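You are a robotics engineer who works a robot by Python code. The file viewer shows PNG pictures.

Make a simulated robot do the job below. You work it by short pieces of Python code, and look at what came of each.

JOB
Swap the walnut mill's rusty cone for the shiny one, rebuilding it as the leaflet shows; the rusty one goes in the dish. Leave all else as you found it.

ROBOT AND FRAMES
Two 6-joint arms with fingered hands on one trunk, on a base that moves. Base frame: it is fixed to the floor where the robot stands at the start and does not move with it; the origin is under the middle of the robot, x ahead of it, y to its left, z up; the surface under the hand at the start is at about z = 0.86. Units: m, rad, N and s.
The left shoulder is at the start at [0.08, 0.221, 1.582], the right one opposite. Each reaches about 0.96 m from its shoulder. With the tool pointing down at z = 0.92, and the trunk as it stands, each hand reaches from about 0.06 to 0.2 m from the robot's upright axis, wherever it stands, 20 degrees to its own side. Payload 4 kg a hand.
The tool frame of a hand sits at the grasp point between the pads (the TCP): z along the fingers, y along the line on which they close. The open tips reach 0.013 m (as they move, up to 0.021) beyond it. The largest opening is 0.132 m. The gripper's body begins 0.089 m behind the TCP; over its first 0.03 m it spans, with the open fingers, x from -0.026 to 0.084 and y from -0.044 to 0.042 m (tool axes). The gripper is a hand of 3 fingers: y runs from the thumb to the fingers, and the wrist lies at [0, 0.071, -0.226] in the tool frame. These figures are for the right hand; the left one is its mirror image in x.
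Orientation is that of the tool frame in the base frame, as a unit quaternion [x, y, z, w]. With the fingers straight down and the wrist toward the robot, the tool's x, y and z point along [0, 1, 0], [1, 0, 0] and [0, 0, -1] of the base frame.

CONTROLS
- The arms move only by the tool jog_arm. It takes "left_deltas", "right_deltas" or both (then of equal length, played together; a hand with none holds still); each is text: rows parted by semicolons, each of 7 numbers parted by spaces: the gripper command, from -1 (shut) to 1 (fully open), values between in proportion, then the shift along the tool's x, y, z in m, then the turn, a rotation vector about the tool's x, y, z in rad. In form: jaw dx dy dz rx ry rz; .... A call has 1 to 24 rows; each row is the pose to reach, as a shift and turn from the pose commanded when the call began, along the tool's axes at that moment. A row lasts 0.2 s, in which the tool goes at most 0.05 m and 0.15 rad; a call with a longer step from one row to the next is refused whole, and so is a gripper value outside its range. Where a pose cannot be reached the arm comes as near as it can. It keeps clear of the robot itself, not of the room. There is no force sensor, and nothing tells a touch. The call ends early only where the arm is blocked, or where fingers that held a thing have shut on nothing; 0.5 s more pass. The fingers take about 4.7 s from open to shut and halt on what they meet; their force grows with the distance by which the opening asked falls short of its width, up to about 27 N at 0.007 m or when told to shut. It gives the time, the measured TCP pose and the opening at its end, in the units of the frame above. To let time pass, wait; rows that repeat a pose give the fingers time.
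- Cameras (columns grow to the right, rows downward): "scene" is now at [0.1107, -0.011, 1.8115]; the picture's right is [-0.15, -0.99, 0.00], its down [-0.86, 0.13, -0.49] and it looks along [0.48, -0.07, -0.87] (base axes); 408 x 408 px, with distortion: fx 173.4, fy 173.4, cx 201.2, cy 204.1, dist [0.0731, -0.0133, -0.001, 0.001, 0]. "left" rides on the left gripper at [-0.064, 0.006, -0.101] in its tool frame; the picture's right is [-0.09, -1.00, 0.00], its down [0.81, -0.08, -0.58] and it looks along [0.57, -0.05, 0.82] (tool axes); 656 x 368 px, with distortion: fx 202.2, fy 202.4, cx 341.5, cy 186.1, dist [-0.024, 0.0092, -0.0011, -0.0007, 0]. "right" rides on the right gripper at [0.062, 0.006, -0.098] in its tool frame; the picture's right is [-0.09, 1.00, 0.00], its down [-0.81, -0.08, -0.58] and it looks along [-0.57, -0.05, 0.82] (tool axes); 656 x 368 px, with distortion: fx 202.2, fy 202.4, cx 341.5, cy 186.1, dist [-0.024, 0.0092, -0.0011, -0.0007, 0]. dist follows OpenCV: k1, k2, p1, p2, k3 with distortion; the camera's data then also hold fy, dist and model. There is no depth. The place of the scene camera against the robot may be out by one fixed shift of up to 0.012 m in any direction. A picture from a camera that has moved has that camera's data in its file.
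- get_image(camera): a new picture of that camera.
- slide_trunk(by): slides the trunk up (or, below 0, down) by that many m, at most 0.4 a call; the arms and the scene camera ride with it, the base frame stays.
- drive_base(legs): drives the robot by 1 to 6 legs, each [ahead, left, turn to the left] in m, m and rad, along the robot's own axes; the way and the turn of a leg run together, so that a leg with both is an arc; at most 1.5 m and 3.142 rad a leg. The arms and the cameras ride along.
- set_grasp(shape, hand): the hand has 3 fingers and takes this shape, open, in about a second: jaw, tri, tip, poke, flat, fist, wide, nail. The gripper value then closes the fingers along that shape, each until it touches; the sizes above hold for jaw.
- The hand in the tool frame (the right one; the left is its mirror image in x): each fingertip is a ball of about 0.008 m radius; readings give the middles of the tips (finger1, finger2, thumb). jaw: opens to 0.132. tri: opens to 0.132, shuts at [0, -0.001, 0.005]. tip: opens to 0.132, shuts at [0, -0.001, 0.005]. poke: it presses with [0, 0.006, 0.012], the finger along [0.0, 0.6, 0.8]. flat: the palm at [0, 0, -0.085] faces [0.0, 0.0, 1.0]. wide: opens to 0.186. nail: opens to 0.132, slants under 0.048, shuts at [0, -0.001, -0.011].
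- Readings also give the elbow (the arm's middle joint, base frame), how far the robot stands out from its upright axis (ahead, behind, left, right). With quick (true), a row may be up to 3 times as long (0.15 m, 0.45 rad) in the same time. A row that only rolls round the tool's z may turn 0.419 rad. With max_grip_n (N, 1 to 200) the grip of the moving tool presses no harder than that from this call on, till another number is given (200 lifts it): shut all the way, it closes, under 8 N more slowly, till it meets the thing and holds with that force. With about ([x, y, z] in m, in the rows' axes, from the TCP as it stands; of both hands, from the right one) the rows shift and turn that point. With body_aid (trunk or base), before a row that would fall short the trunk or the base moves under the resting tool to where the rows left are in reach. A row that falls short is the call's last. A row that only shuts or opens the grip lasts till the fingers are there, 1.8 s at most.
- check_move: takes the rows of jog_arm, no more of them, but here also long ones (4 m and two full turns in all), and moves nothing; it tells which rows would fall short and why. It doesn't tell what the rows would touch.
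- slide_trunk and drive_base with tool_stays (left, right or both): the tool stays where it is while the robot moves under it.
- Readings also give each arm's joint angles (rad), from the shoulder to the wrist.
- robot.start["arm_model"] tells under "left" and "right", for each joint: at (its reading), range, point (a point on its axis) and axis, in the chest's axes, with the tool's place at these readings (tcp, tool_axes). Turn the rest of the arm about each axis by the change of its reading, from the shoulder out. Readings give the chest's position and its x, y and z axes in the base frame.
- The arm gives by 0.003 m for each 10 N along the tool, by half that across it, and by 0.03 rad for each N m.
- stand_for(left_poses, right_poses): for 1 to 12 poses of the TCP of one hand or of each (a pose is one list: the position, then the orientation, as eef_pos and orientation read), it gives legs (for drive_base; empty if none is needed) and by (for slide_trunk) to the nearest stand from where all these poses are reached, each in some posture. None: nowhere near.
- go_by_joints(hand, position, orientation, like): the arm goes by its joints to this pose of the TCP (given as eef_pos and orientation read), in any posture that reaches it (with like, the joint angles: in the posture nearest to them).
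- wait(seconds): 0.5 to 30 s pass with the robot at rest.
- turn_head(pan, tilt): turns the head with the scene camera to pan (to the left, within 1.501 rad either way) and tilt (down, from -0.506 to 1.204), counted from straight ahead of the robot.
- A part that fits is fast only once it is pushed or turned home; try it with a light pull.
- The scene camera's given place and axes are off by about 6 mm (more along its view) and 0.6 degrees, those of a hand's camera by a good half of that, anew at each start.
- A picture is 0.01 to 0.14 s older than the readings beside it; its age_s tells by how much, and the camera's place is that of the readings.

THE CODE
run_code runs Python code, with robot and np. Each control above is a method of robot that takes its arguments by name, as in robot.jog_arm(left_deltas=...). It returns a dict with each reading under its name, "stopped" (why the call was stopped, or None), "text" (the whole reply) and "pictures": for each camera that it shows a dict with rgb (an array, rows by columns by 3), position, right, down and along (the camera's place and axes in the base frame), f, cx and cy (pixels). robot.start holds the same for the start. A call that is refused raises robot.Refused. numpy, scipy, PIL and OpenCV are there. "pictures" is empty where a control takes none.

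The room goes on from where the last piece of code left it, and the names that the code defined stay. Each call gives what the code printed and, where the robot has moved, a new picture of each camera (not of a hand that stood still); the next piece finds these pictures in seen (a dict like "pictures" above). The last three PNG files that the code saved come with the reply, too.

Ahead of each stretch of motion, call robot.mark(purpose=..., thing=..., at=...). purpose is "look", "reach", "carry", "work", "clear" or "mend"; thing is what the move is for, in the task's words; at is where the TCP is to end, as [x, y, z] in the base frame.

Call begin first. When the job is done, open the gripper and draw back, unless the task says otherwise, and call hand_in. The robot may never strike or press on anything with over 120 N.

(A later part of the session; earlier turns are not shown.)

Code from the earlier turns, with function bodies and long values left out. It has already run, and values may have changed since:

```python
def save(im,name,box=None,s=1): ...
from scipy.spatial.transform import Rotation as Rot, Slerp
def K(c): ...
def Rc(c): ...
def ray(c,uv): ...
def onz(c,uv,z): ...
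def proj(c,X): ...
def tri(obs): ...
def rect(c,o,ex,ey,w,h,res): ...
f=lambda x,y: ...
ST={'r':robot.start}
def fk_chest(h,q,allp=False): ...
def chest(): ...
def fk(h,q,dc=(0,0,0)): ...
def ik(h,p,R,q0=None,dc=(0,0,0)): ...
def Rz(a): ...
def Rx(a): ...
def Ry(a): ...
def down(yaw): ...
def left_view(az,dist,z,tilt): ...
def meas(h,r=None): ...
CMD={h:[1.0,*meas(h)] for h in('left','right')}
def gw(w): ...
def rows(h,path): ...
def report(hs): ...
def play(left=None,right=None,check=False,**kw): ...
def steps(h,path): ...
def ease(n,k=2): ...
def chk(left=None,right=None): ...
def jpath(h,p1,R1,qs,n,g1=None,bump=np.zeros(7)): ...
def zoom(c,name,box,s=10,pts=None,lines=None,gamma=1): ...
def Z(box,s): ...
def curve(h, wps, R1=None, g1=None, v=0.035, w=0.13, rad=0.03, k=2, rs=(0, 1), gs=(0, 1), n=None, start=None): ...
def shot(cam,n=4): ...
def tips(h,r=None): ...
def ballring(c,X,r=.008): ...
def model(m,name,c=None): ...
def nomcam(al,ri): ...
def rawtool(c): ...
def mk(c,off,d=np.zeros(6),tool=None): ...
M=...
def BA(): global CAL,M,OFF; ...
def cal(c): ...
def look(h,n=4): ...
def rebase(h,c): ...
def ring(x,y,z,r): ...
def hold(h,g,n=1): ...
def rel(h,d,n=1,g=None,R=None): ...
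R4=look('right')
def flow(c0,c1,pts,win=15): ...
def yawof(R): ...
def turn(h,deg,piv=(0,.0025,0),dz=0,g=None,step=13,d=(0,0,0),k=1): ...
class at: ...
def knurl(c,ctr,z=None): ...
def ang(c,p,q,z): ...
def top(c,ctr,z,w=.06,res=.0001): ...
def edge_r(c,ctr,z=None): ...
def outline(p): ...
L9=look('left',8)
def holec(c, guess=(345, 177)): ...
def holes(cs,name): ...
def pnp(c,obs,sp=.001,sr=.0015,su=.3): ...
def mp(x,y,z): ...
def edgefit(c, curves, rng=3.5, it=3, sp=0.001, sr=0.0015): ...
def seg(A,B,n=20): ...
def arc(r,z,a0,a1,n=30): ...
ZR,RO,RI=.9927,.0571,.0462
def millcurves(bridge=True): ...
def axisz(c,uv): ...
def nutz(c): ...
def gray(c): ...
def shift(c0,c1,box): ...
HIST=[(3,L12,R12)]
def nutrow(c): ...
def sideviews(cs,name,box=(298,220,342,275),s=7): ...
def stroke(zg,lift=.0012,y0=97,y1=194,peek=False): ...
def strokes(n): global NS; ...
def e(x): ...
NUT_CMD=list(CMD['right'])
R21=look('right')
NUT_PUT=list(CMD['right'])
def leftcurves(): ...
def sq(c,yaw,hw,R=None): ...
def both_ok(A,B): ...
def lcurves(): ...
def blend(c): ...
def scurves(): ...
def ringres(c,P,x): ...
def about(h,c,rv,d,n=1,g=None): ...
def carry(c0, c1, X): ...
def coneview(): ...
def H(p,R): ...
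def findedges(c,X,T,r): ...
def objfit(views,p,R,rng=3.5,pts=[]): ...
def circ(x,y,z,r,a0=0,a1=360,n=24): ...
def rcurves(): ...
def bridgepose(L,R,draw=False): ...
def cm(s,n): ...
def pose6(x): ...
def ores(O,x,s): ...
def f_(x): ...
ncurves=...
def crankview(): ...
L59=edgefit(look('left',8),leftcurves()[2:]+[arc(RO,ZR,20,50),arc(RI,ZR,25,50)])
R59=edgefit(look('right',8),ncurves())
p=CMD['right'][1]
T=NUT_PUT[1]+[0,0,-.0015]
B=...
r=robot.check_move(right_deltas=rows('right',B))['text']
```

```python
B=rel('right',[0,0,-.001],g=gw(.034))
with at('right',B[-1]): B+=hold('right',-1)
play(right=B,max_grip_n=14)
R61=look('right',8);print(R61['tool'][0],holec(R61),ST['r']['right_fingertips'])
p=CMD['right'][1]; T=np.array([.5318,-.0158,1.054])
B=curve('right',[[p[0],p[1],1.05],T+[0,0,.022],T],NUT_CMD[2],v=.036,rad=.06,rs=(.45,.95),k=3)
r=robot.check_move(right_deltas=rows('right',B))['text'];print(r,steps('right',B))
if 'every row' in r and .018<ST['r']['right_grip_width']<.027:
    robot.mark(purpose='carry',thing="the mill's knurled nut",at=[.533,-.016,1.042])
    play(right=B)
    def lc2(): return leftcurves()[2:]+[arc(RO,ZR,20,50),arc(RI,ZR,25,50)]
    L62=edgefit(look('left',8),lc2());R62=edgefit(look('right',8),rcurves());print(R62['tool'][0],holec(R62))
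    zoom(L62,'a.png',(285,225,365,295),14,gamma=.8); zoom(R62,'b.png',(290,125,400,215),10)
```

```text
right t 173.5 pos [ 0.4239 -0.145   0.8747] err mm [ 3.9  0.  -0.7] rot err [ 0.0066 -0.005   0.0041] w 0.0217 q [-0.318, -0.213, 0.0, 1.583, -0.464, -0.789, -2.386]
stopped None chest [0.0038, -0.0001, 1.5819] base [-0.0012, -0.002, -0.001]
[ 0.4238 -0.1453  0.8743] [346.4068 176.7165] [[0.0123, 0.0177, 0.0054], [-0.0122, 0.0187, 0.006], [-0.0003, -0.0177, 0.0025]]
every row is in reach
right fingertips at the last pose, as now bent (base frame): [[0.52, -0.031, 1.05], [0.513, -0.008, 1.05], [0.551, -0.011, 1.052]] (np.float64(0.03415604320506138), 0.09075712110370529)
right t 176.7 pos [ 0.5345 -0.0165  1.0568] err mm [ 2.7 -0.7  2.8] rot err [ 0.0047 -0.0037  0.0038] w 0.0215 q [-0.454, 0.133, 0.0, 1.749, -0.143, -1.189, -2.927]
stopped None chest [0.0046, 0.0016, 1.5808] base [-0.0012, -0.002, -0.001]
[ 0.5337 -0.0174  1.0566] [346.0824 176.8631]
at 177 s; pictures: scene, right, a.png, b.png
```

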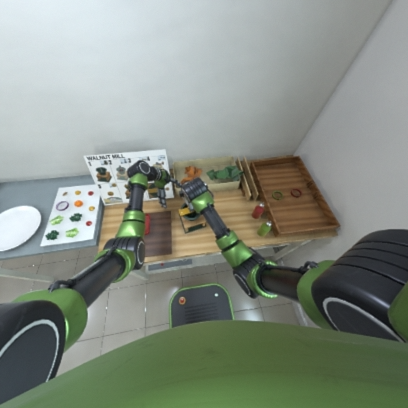

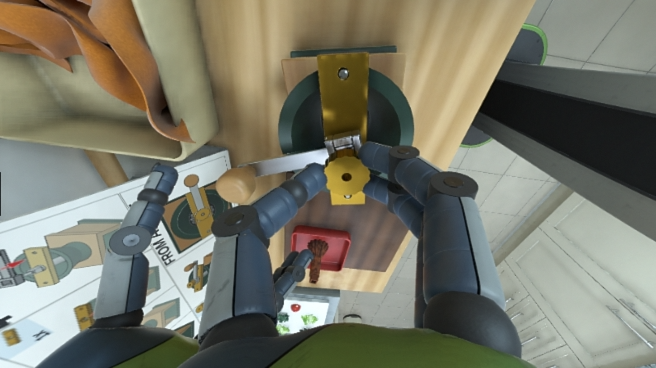

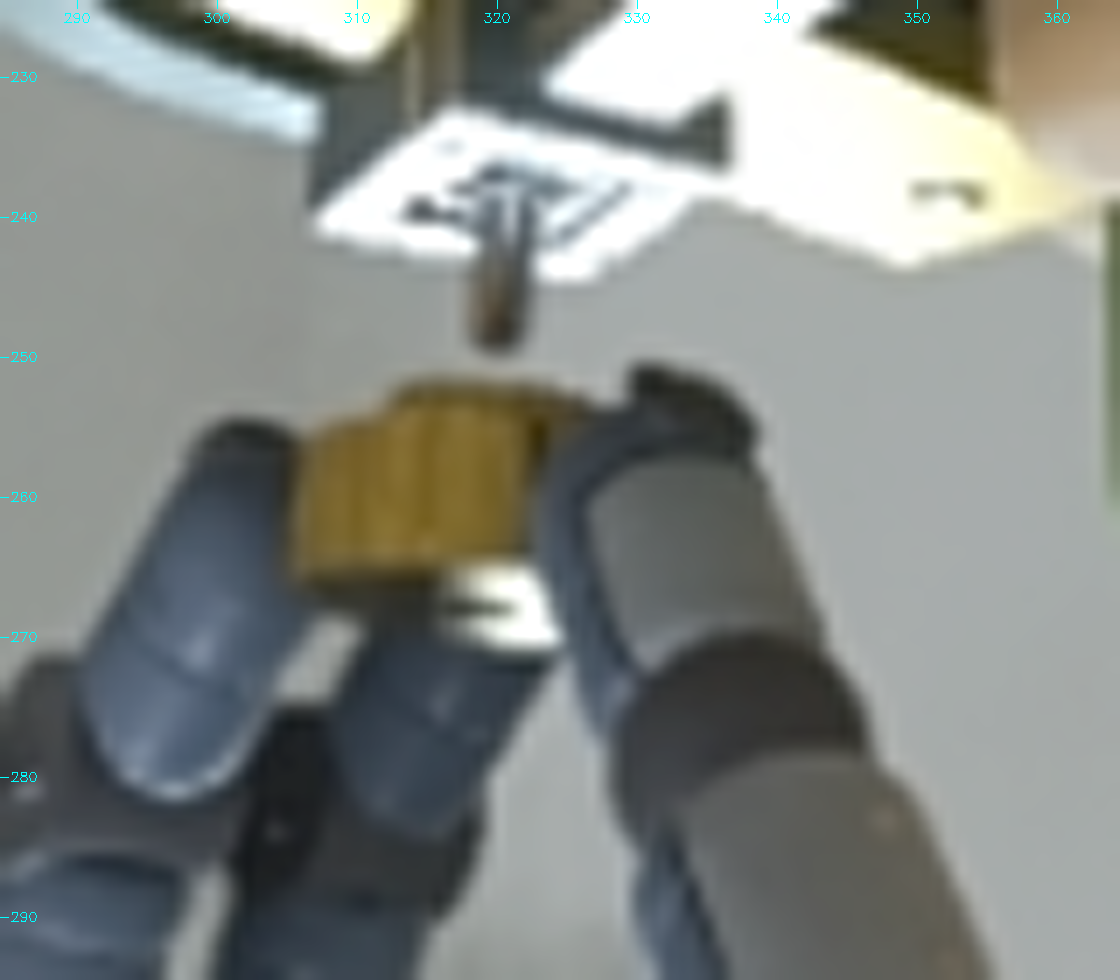

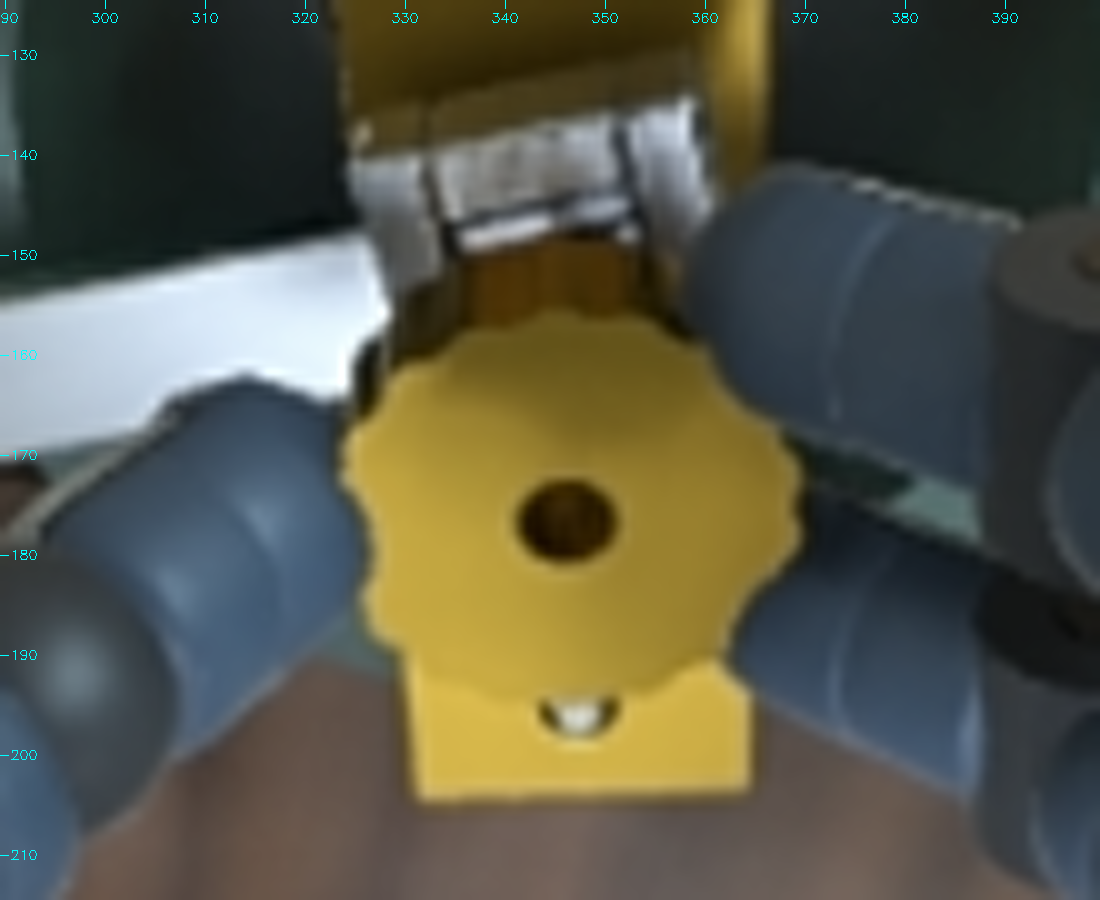

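```python
u3=Z((285,225),14)
X,r_=tri([(L62,u3(474,608)),(R62,holec(R62))]);print(X,r_,(X-mp(0,0,1.029))*1e3,'tip',axisz(L62,u3(496,342))-mp(0,0,0))
NR=[circ(0,0,0,.0031),circ(0,0,0,.0146,-125,-20,20),circ(0,0,0,.0146,50,135,20),circ(0,0,-.0117,.0146,-110,-50,12)]
NL=[circ(0,0,0,.0146,45,120,15),circ(0,0,-.0117,.0146,35,120,15)]
pn_,Rn,res=objfit([(R62,NR),(L62,NL)],X,np.eye(3),2,pts=[(L62,[0,0,0],u3(474,608))]);print(pn_,np.degrees(Rot.from_matrix(Rn).as_rotvec()),res)
Lr=edgefit(HIST[-2][1],leftcurves());Rr=edgefit(HIST[-2][2],rcurves());q=objfit([(Rr,NR),(Lr,NL)],mp(0,0,1.0345),np.eye(3),2);print('on thread',q[0],np.degrees(Rot.from_matrix(q[1]).as_rotvec()),q[2],Rr['tool'][0])
N62=X
zoom(L62,'a.png',(295,240,345,285),20,gamma=.8,lines=[ring(*X,.0148),ring(X[0],X[1],X[2]-.0117,.0148)])
```

```text
[ 0.5314 -0.0169  1.0487] [array([ 0., -0.]), array([0., 0.])] [ 0.2566 -0.1664 19.7422] tip [ 0.     -0.      1.0284]
[ 0.5314 -0.0169  1.0487] [  1.8534  -0.1331 -17.9563] ([67, 29], 0.18)
on thread [ 0.5311 -0.0167  1.0346] [  1.366    1.2617 -20.4907] ([71, 29], 0.23) [ 0.5331 -0.0166  1.0399]
at 177 s; pictures: a.png
```

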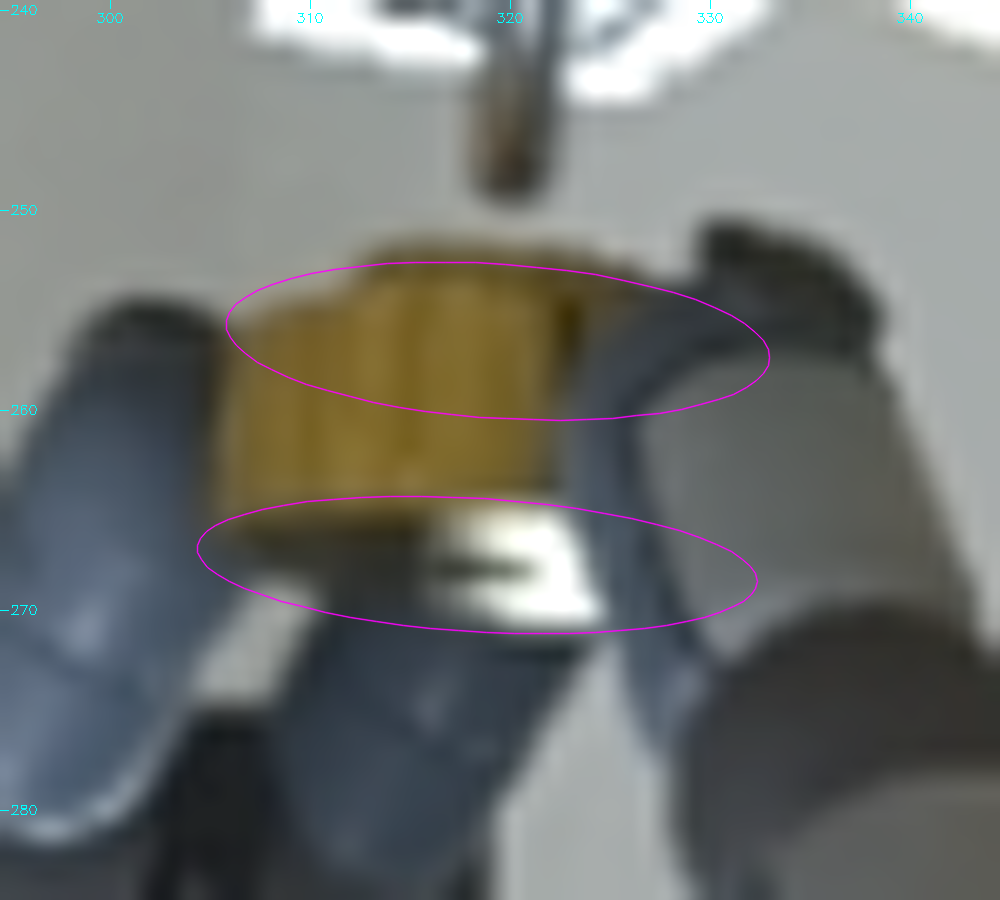

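```python
def nutview(X0=None,draw=True):
    L=edgefit(look('left',6),lc2());R=look('right',6)
    y=yawof(R['tool'][1]); R=edgefit(R,rcurves() if y>150 else ncurves())
    h=holec(R); X0=onz(R,h,R['tool'][0][2]-.0075) if X0 is None else X0
    a0=y-194
    NRr=[circ(0,0,0,.0031),circ(0,0,0,.0146,-125+a0,-20+a0,20),circ(0,0,0,.0146,50+a0,135+a0,20)]
    NLl=[circ(0,0,0,.0146,45,110,15)] if y>150 else [circ(0,0,0,.0146,-20,60,15),circ(0,0,0,.0146,180,290,15)]
    p,Rn,res=objfit([(R,NRr),(L,NLl)],X0,np.eye(3),2.5,pts=[(R,[0,0,0],h)])
    print('tool',R['tool'][0],'hole px',h.round(2),'nut off mm',((p-mp(0,0,M['zc']))*1e3).round(2),'tilt',np.degrees(Rn[:2,2]).round(1),res)
    if draw: zoom(L,'a.png',(285,215,365,285),12,gamma=.8,lines=[ring(*p,.0148)]); zoom(R,'b.png',(290,125,400,215),8)
    return L,R,p
play(right=rel('right',[-.0003,0,-.004],1))
L63,R63,n63=nutview()
```

```text
right t 177.2 pos [ 0.5345 -0.0164  1.0524] err mm [ 3.  -0.6  2.4] rot err [ 0.0047 -0.0037  0.0023] w 0.0215 q [-0.457, 0.129, 0.0, 1.74, -0.145, -1.178, -2.922]
stopped None chest [0.0048, 0.0017, 1.5808] base [-0.0012, -0.002, -0.001]
tool [ 0.5331 -0.0149  1.0521] hole px [346.2 176.7] nut off mm [-0.24  1.28 13.84] tilt [-1.5  0.9] ([62, 12], 0.09)
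at 177 s; pictures: scene, right, a.png, b.png
```

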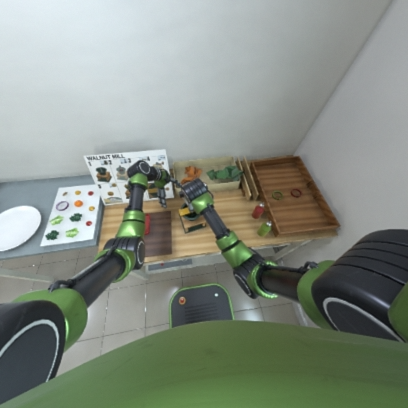

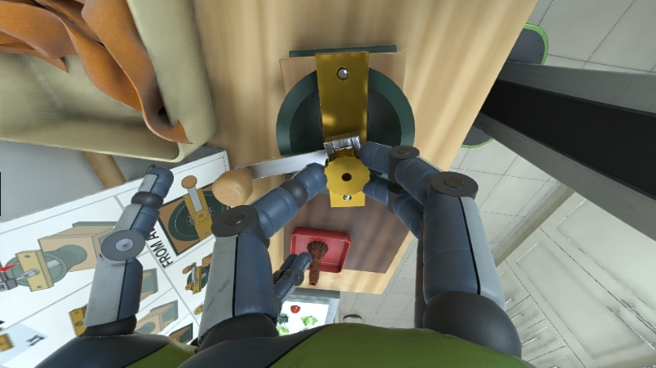

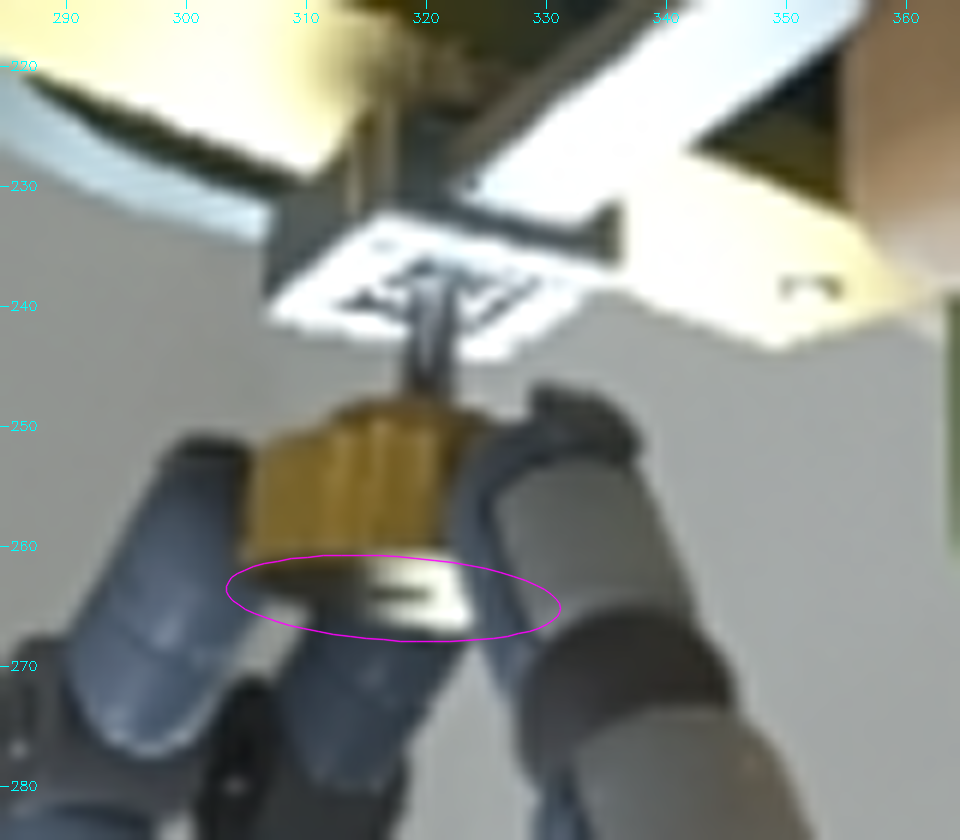

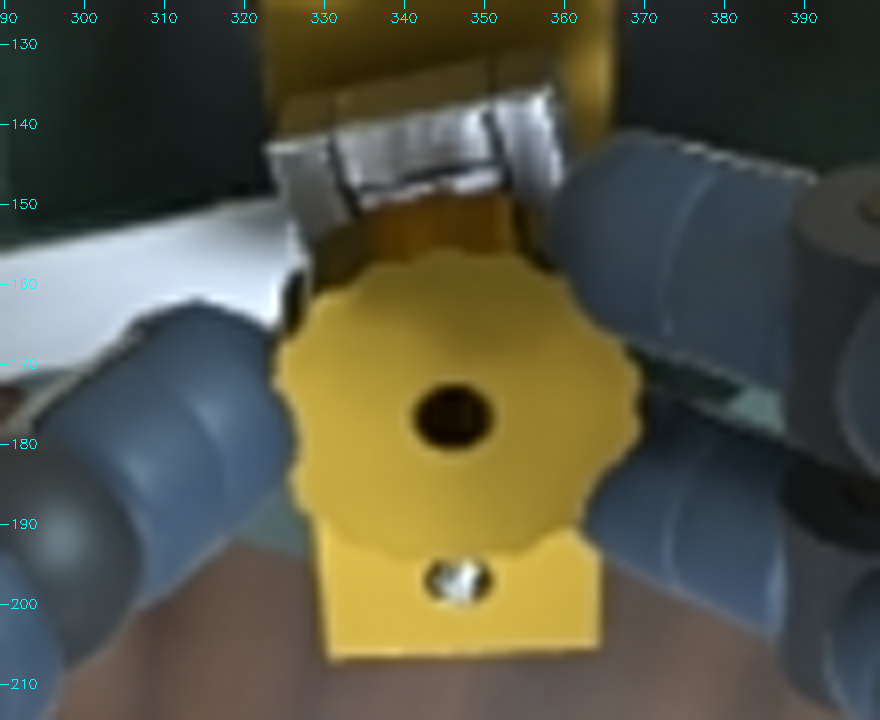

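```python
u4=Z((285,215),12)
X,r_=tri([(L63,u4(400,593)),(R63,holec(R63))]);print((X-mp(0,0,M['zc']))*1e3,r_)
d=(mp(0,0,0)-(X+n63)/2)*[1,1,0]
play(right=rel('right',d*.9+[0,0,-.0005],1))
L64,R64,n64=nutview()
```

```text
[-0.0435  1.2447 13.3448] [array([-0.3,  0.1]), array([-0.4, -0.4])]
right t 177.7 pos [ 0.5349 -0.016   1.0513] err mm [3.3 0.9 1.8] rot err [ 0.0047 -0.0037  0.0038] w 0.0215 q [-0.456, 0.129, 0.0, 1.738, -0.145, -1.176, -2.923]
stopped None chest [0.0049, 0.0017, 1.5808] base [-0.0012, -0.002, -0.001]
tool [ 0.5331 -0.0175  1.0513] hole px [346.2  176.68] nut off mm [-0.3  -0.8  12.55] tilt [-1.7  0.3] ([59, 13], 0.09)
at 178 s; pictures: scene, a.png, b.png
```

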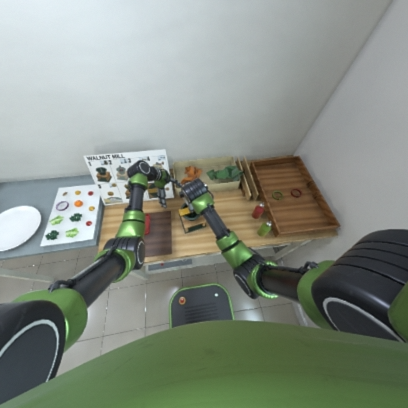

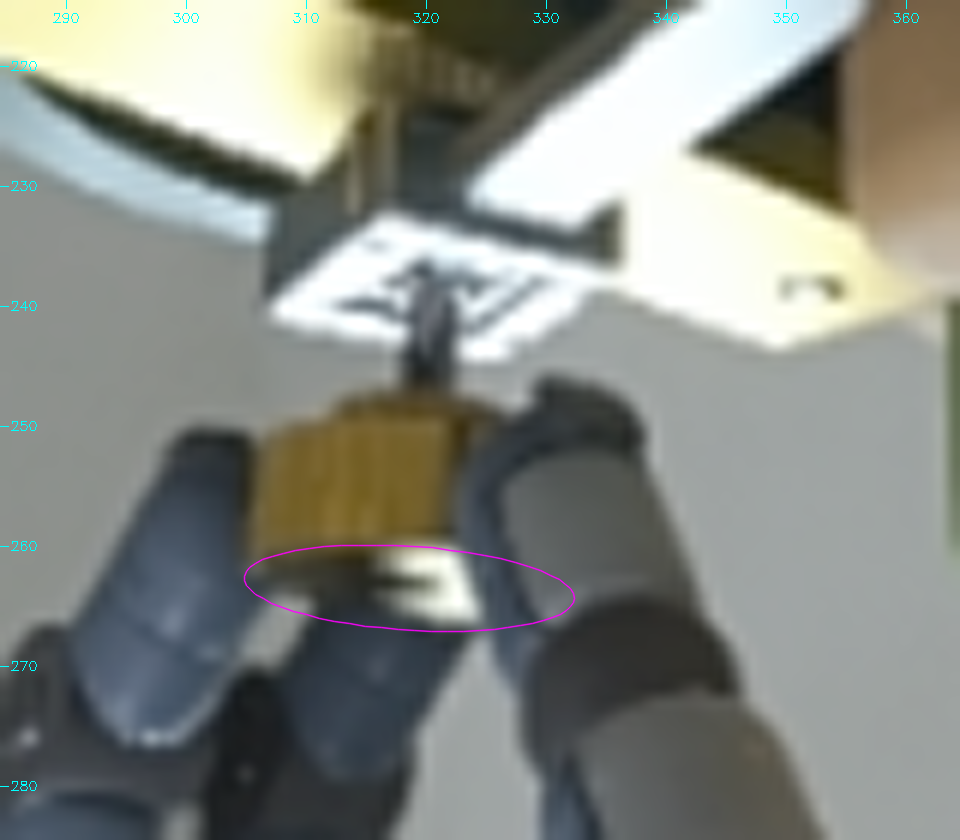

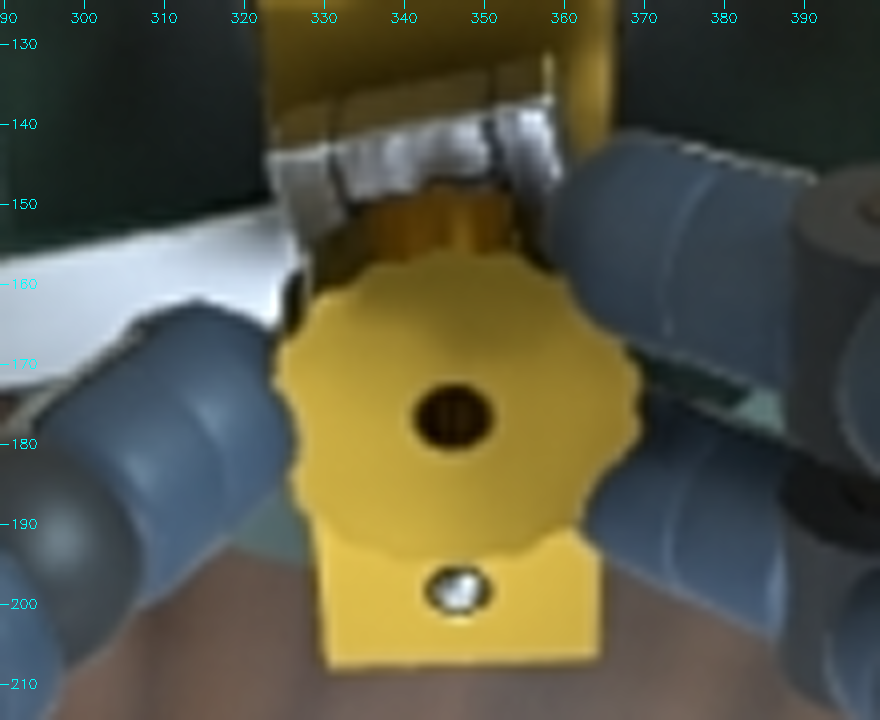

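```python
play(right=rel('right',[0,0,-.006],4))
L65,R65,n65=nutview()
```

```text
right t 178.9 pos [ 0.534  -0.0161  1.0458] err mm [2.4 0.8 2.3] rot err [ 0.0047 -0.0037  0.0038] w 0.0212 q [-0.456, 0.126, 0.0, 1.724, -0.147, -1.159, -2.92]
stopped None chest [0.0047, 0.0017, 1.5808] base [-0.0012, -0.002, -0.001]
tool [ 0.5333 -0.0174  1.0456] hole px [345.03 176.85] nut off mm [ 0.54 -0.21  6.53] tilt [-0.2  2.1] ([62, 15], 0.15)
at 179 s; pictures: scene, right, a.png, b.png
```

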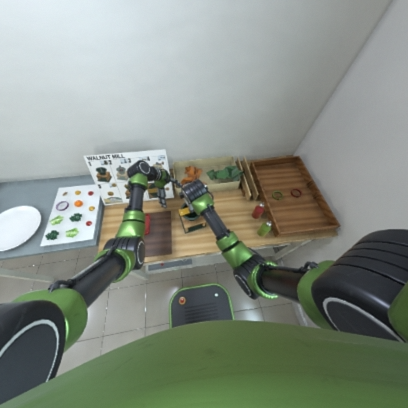

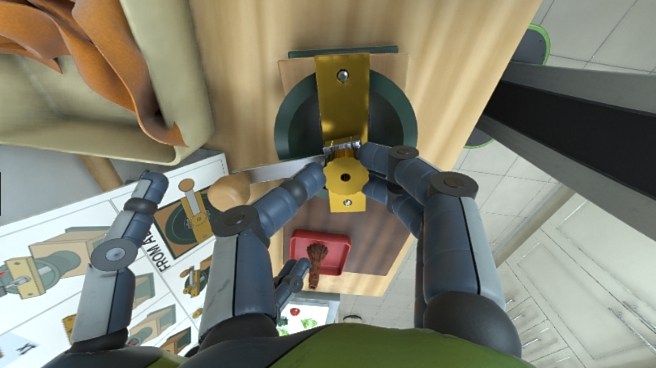

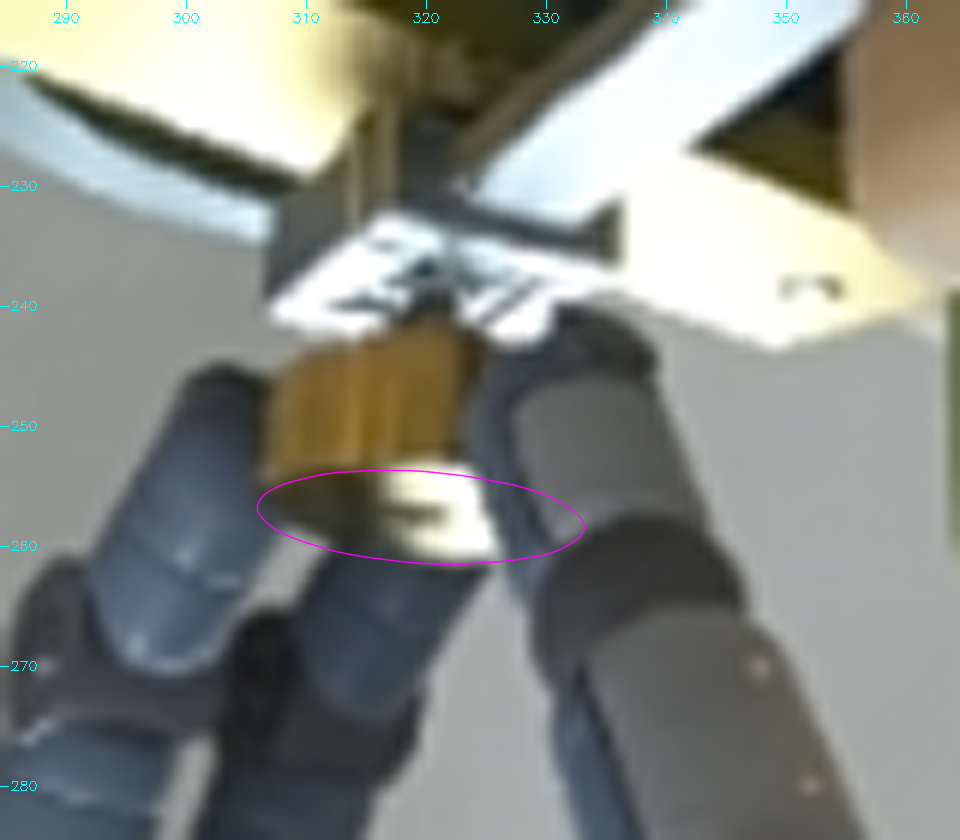

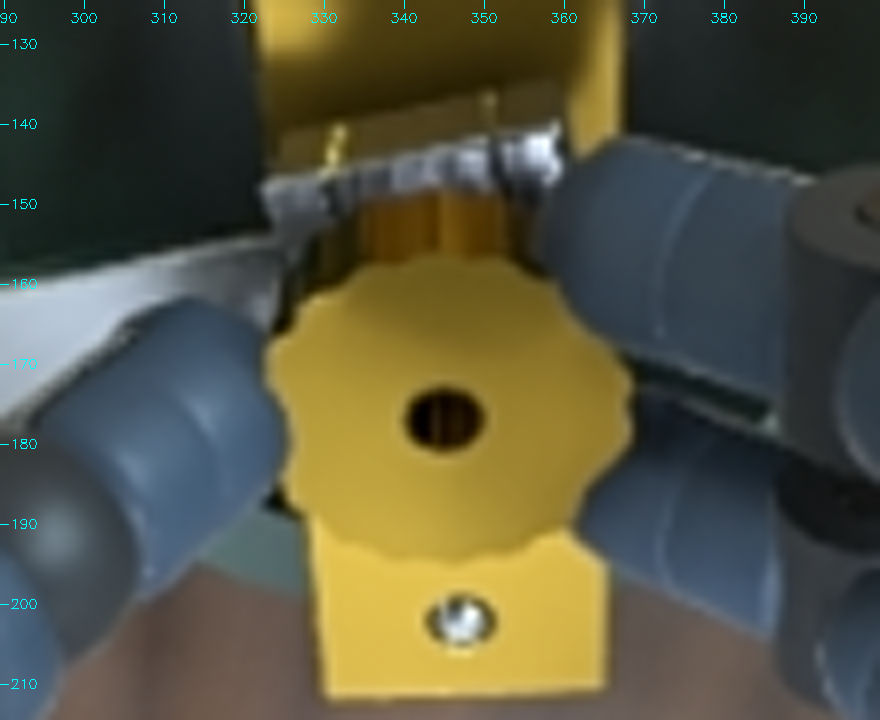

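```python
play(right=rel('right',[-.0003,0,-.0038],3))
L66,R66,n66=nutview(draw=False)
robot.mark(purpose='work',thing="the mill's knurled nut",at=[.533,-.017,1.040])
play(right=turn('right',97-yawof(CMD['right'][2]),piv=(0,.002,0),step=16,dz=-.0008))
L67,R67,n67=nutview()
holes([R4,HIST[-2][2],R66,R67],'c.png')
```

```text
right t 179.8 pos [ 0.5338 -0.0163  1.0423] err mm [2.5 0.6 2.6] rot err [ 0.0047 -0.0037  0.0038] w 0.0211 q [-0.454, 0.124, 0.0, 1.717, -0.145, -1.15, -2.922]
stopped None chest [0.004, 0.0013, 1.5821] base [-0.0012, -0.002, -0.001]
tool [ 0.5329 -0.0176  1.0431] hole px [345.29 176.82] nut off mm [ 0.04 -0.38  4.08] tilt [0.5 0.9] ([60, 15], 0.2)
right t 181.9 pos [ 0.5322 -0.0191  1.042 ] err mm [2.6 0.3 3.1] rot err [ 0.0024 -0.0059  0.0099] w 0.0209 q [-0.555, 0.375, 0.0, 1.372, -0.693, -1.97, -1.349]
stopped None chest [0.0037, 0.0016, 1.5821] base [-0.0012, -0.002, -0.001]
tool [ 0.5303 -0.0189  1.0417] hole px [345.86 177.21] nut off mm [-0.36 -0.11  3.22] tilt [ 1.1 -0. ] ([63, 26], 0.11)
at 182 s; pictures: scene, right, a.png, b.png, c.png
```

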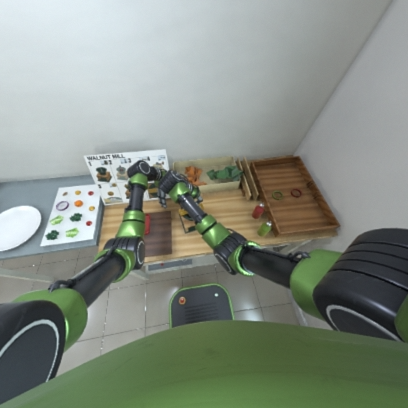

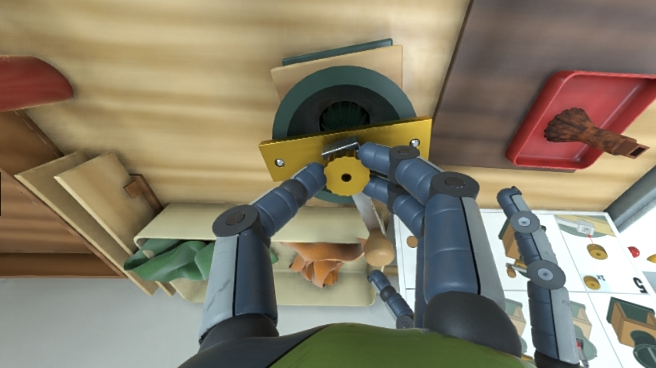

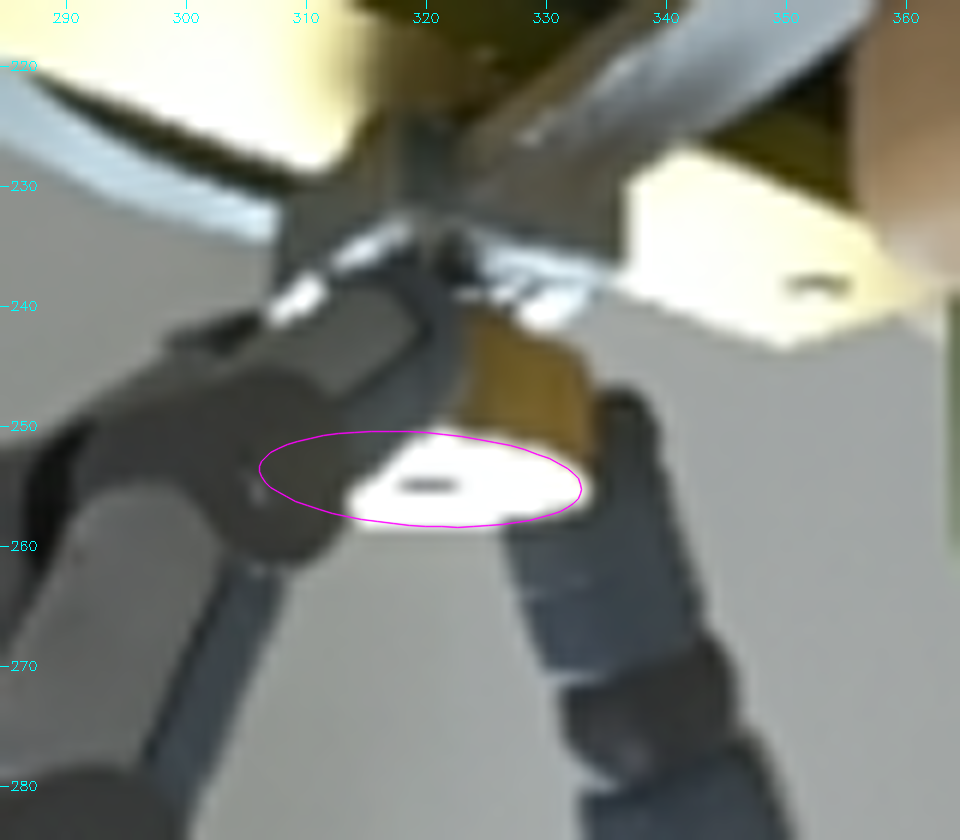

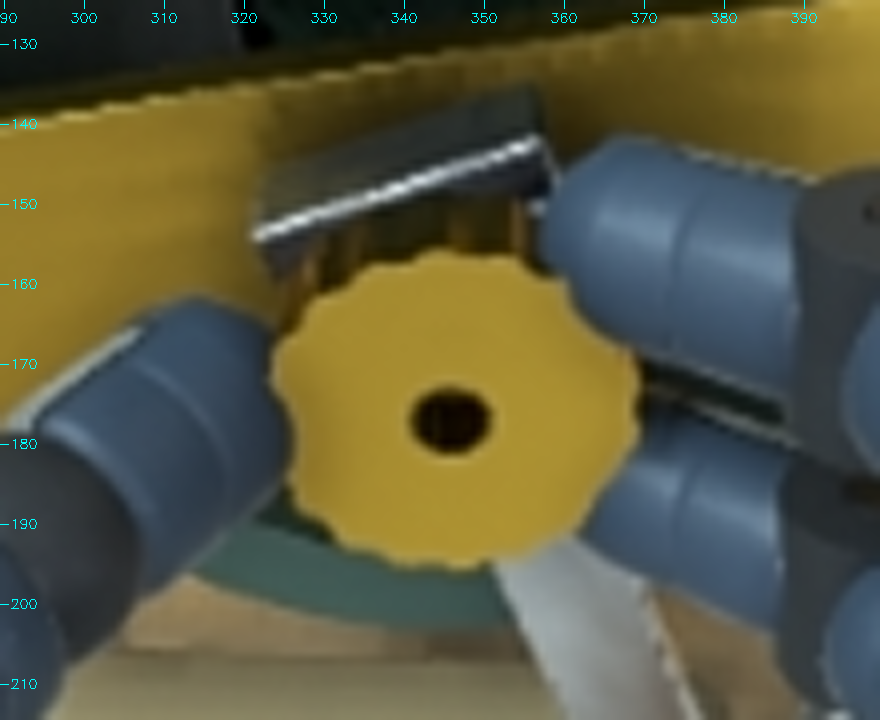

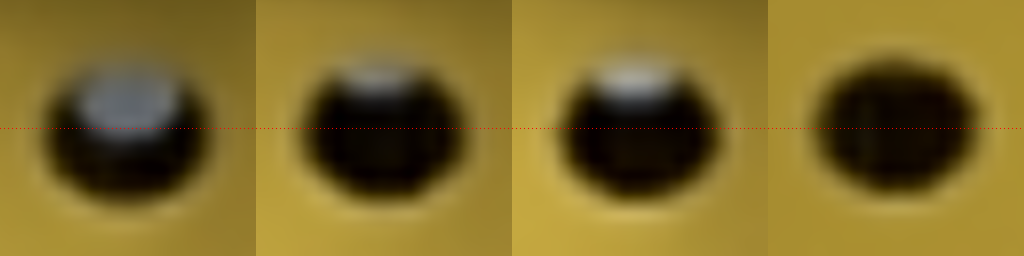

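```python
def cw(zg,dz=-.001,f=14,y1=97):
    B=hold('right',gw(.038))
    with at('right',B[-1]): B+=turn('right',194-yawof(CMD['right'][2]),piv=(0,.002,0),step=22,dz=zg-CMD['right'][1][2])
    with at('right',B[-1]): B+=hold('right',-1)
    with at('right',B[-1]): B+=turn('right',y1-194,piv=(0,.002,0),step=20,dz=dz)
    play(right=B,max_grip_n=f)
NC=1; H2=[(L67,R67,n67)]
def cws(n):
    global NC
    for i in range(n):
        cw(1.0368+max(0,.0032-.00027*NC)); NC+=1; print('stroke',NC,end=' '); H2.append(nutview())
        if ST['r']['stopped'] or np.abs(H2[-1][2][:2]-mp(0,0,0)[:2]).max()>.0015: break
    sideviews([L9]+[h[0] for h in H2[-4:]],'c.png')
cws(3)
```

```text
right t 187.4 pos [ 0.5326 -0.0177  1.0405] err mm [3.  1.7 1.8] rot err [ 0.0022 -0.0039 -0.0021] w 0.0242 q [-0.553, 0.375, 0.0, 1.368, -0.686, -1.974, -1.339]
stopped None chest [0.0049, 0.002, 1.5822] base [-0.0012, -0.002, -0.001]
stroke 2 tool [ 0.5301 -0.019   1.0395] hole px [346.28 179.08] nut off mm [-0.48 -0.01  2.99] tilt [0.8 0.7] ([64, 27], 0.13)
right t 193.2 pos [ 0.5298 -0.0184  1.0409] err mm [0.2 1.  2.4] rot err [ 0.0002 -0.004  -0.0001] w 0.0232 q [-0.555, 0.374, 0.0, 1.37, -0.689, -1.972, -1.34]
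stopped None chest [0.0029, 0.0012, 1.5818] base [-0.0013, -0.002, -0.001]
stroke 3 tool [ 0.5289 -0.0194  1.0396] hole px [346.75 180.37] nut off mm [-0.51 -0.09  2.72] tilt [0.6 0.4] ([64, 28], 0.12)
right t 198.5 pos [ 0.531  -0.0191  1.0401] err mm [1.4 0.3 1.9] rot err [ 0.0025 -0.0079  0.0059] w 0.02 q [-0.555, 0.37, 0.0, 1.374, -0.689, -1.969, -1.34]
stopped None chest [0.0043, 0.002, 1.5814] base [-0.0013, -0.002, -0.001]
stroke 4 tool [ 0.5294 -0.0194  1.0389] hole px [346.91 179.96] nut off mm [-0.41 -0.01  2.31] tilt [0.6 0.1] ([64, 28], 0.13)
at 199 s; pictures: scene, a.png, b.png, c.png
```

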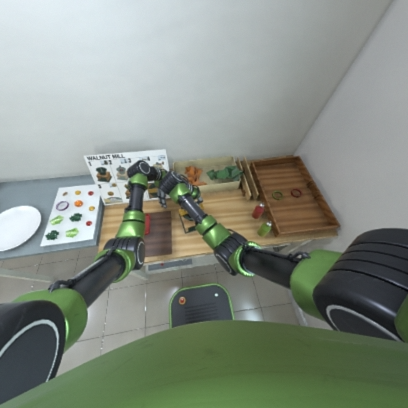

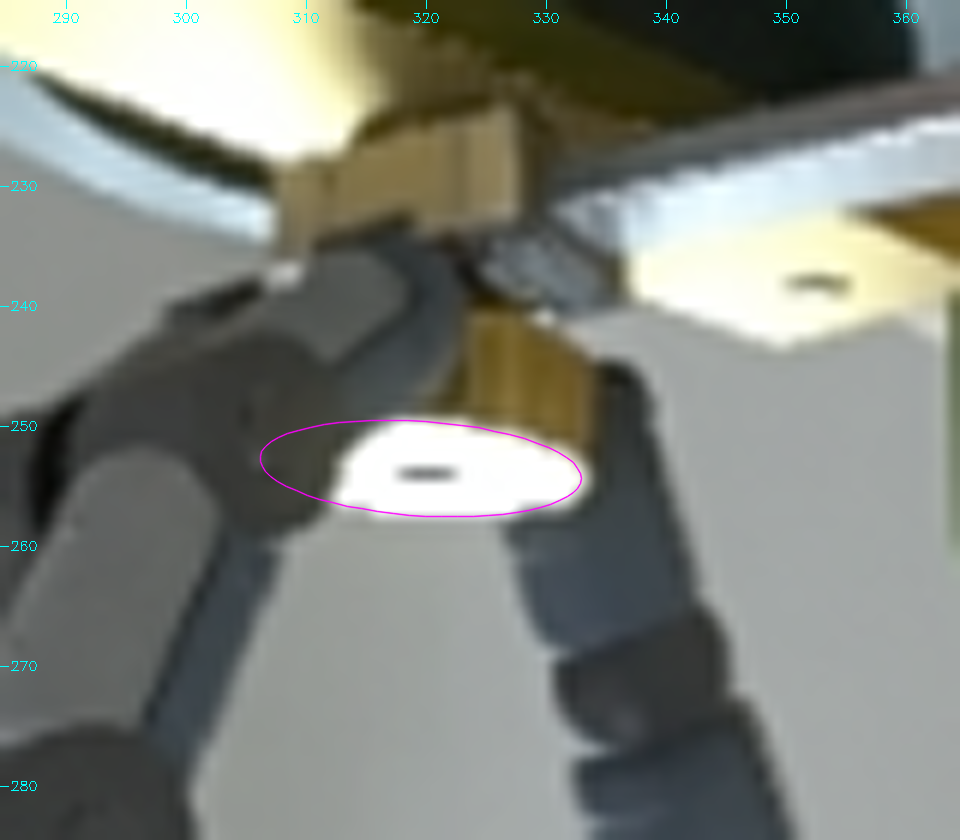

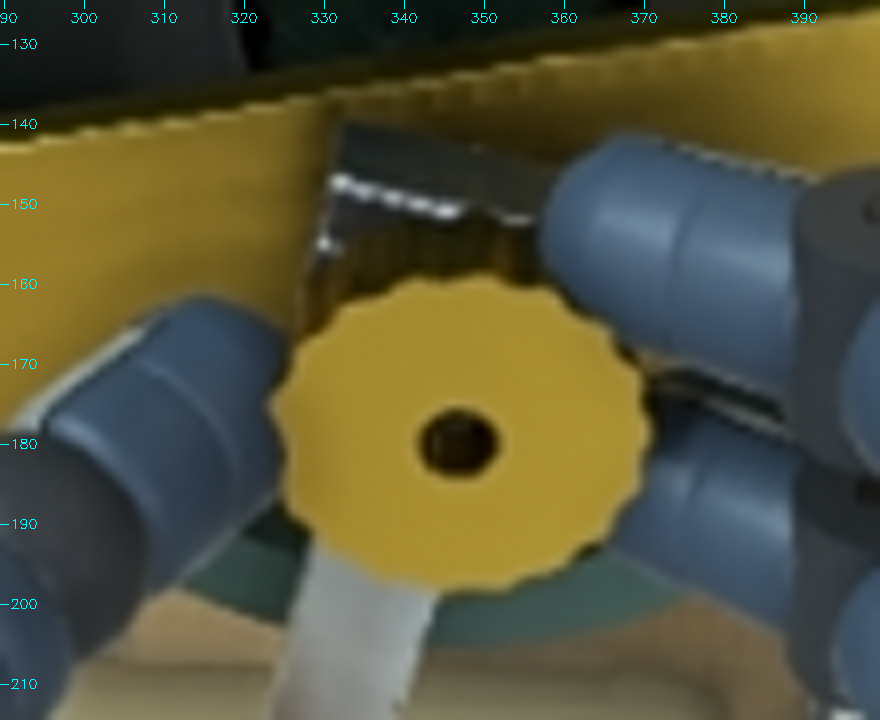

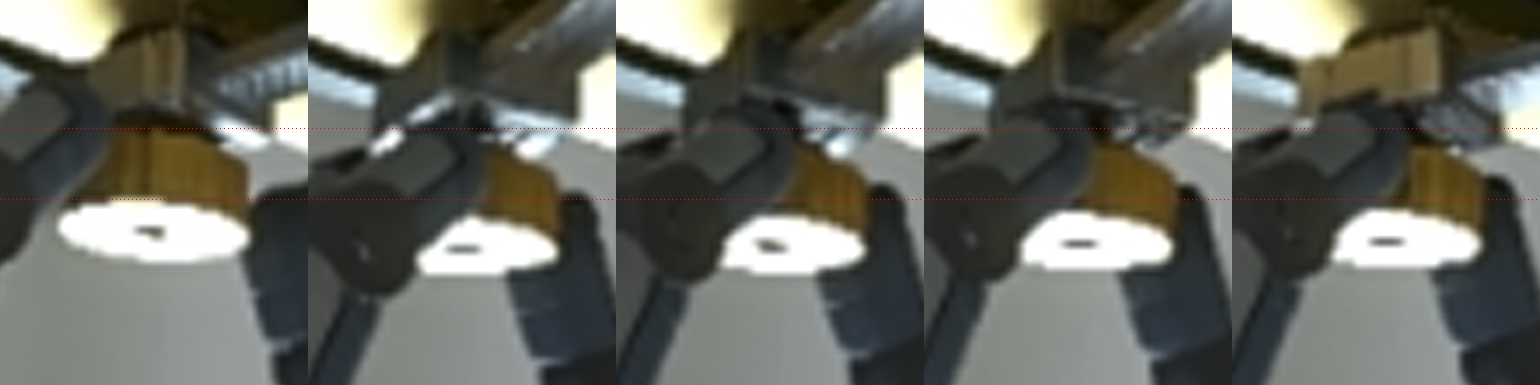

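```python
import io
robot.mark(purpose="work",thing="knurled nut (screw it down on the spindle)",at=[0.531,-0.019,1.038])
cws(4)
S=shot('scene',4); zoom(S,'s.png',(130,130,290,290),6)
```

```text
right t 203.9 pos [ 0.5315 -0.0193  1.0398] err mm [1.9 0.1 1.9] rot err [ 0.0046 -0.0097 -0.0001] w 0.0221 q [-0.552, 0.368, 0.0, 1.374, -0.688, -1.969, -1.339]
stopped None chest [0.0043, 0.0024, 1.5814] base [-0.0012, -0.002, -0.001]
stroke 5 tool [ 0.5296 -0.0202  1.0387] hole px [347.84 179.73] nut off mm [-0.42 -0.16  2.07] tilt [1.  0.1] ([64, 28], 0.13)
right t 209.3 pos [ 0.5302 -0.0182  1.0374] err mm [ 0.6  1.2 -0.2] rot err [ 0.0022 -0.0039 -0.0001] w 0.0226 q [-0.553, 0.372, 0.0, 1.368, -0.684, -1.972, -1.337]
stopped None chest [0.0038, 0.0021, 1.5813] base [-0.0013, -0.002, -0.001]
stroke 6 tool [ 0.5286 -0.0188  1.0384] hole px [345.75 180.98] nut off mm [-0.59 -0.03  2.04] tilt [ 2.  -0.2] ([64, 27], 0.17)
right t 214.8 pos [ 0.5313 -0.0189  1.0393] err mm [1.7 0.5 1.9] rot err [ 0.0001 -0.002  -0.0001] w 0.0209 q [-0.553, 0.375, 0.0, 1.363, -0.688, -1.97, -1.34]
stopped None chest [0.0044, 0.0012, 1.582] base [-0.0013, -0.002, -0.001]
stroke 7 tool [ 0.5296 -0.0196  1.0385] hole px [347.26 179.35] nut off mm [-0.49 -0.02  1.59] tilt [0.6 0.4] ([64, 28], 0.13)
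right t 220.2 pos [ 0.5311 -0.0186  1.0388] err mm [1.5 0.8 1.7] rot err [ 0.0025 -0.0079  0.0019] w 0.0214 q [-0.555, 0.368, 0.0, 1.372, -0.688, -1.967, -1.337]
stopped None chest [0.0037, 0.0004, 1.5808] base [-0.0012, -0.002, -0.001]
stroke 8 tool [ 0.5293 -0.0194  1.038 ] hole px [346.7  179.95] nut off mm [-0.33 -0.06  1.27] tilt [0.3 0.5] ([64, 28], 0.15)
at 220 s; pictures: scene, b.png, c.png, s.png
```

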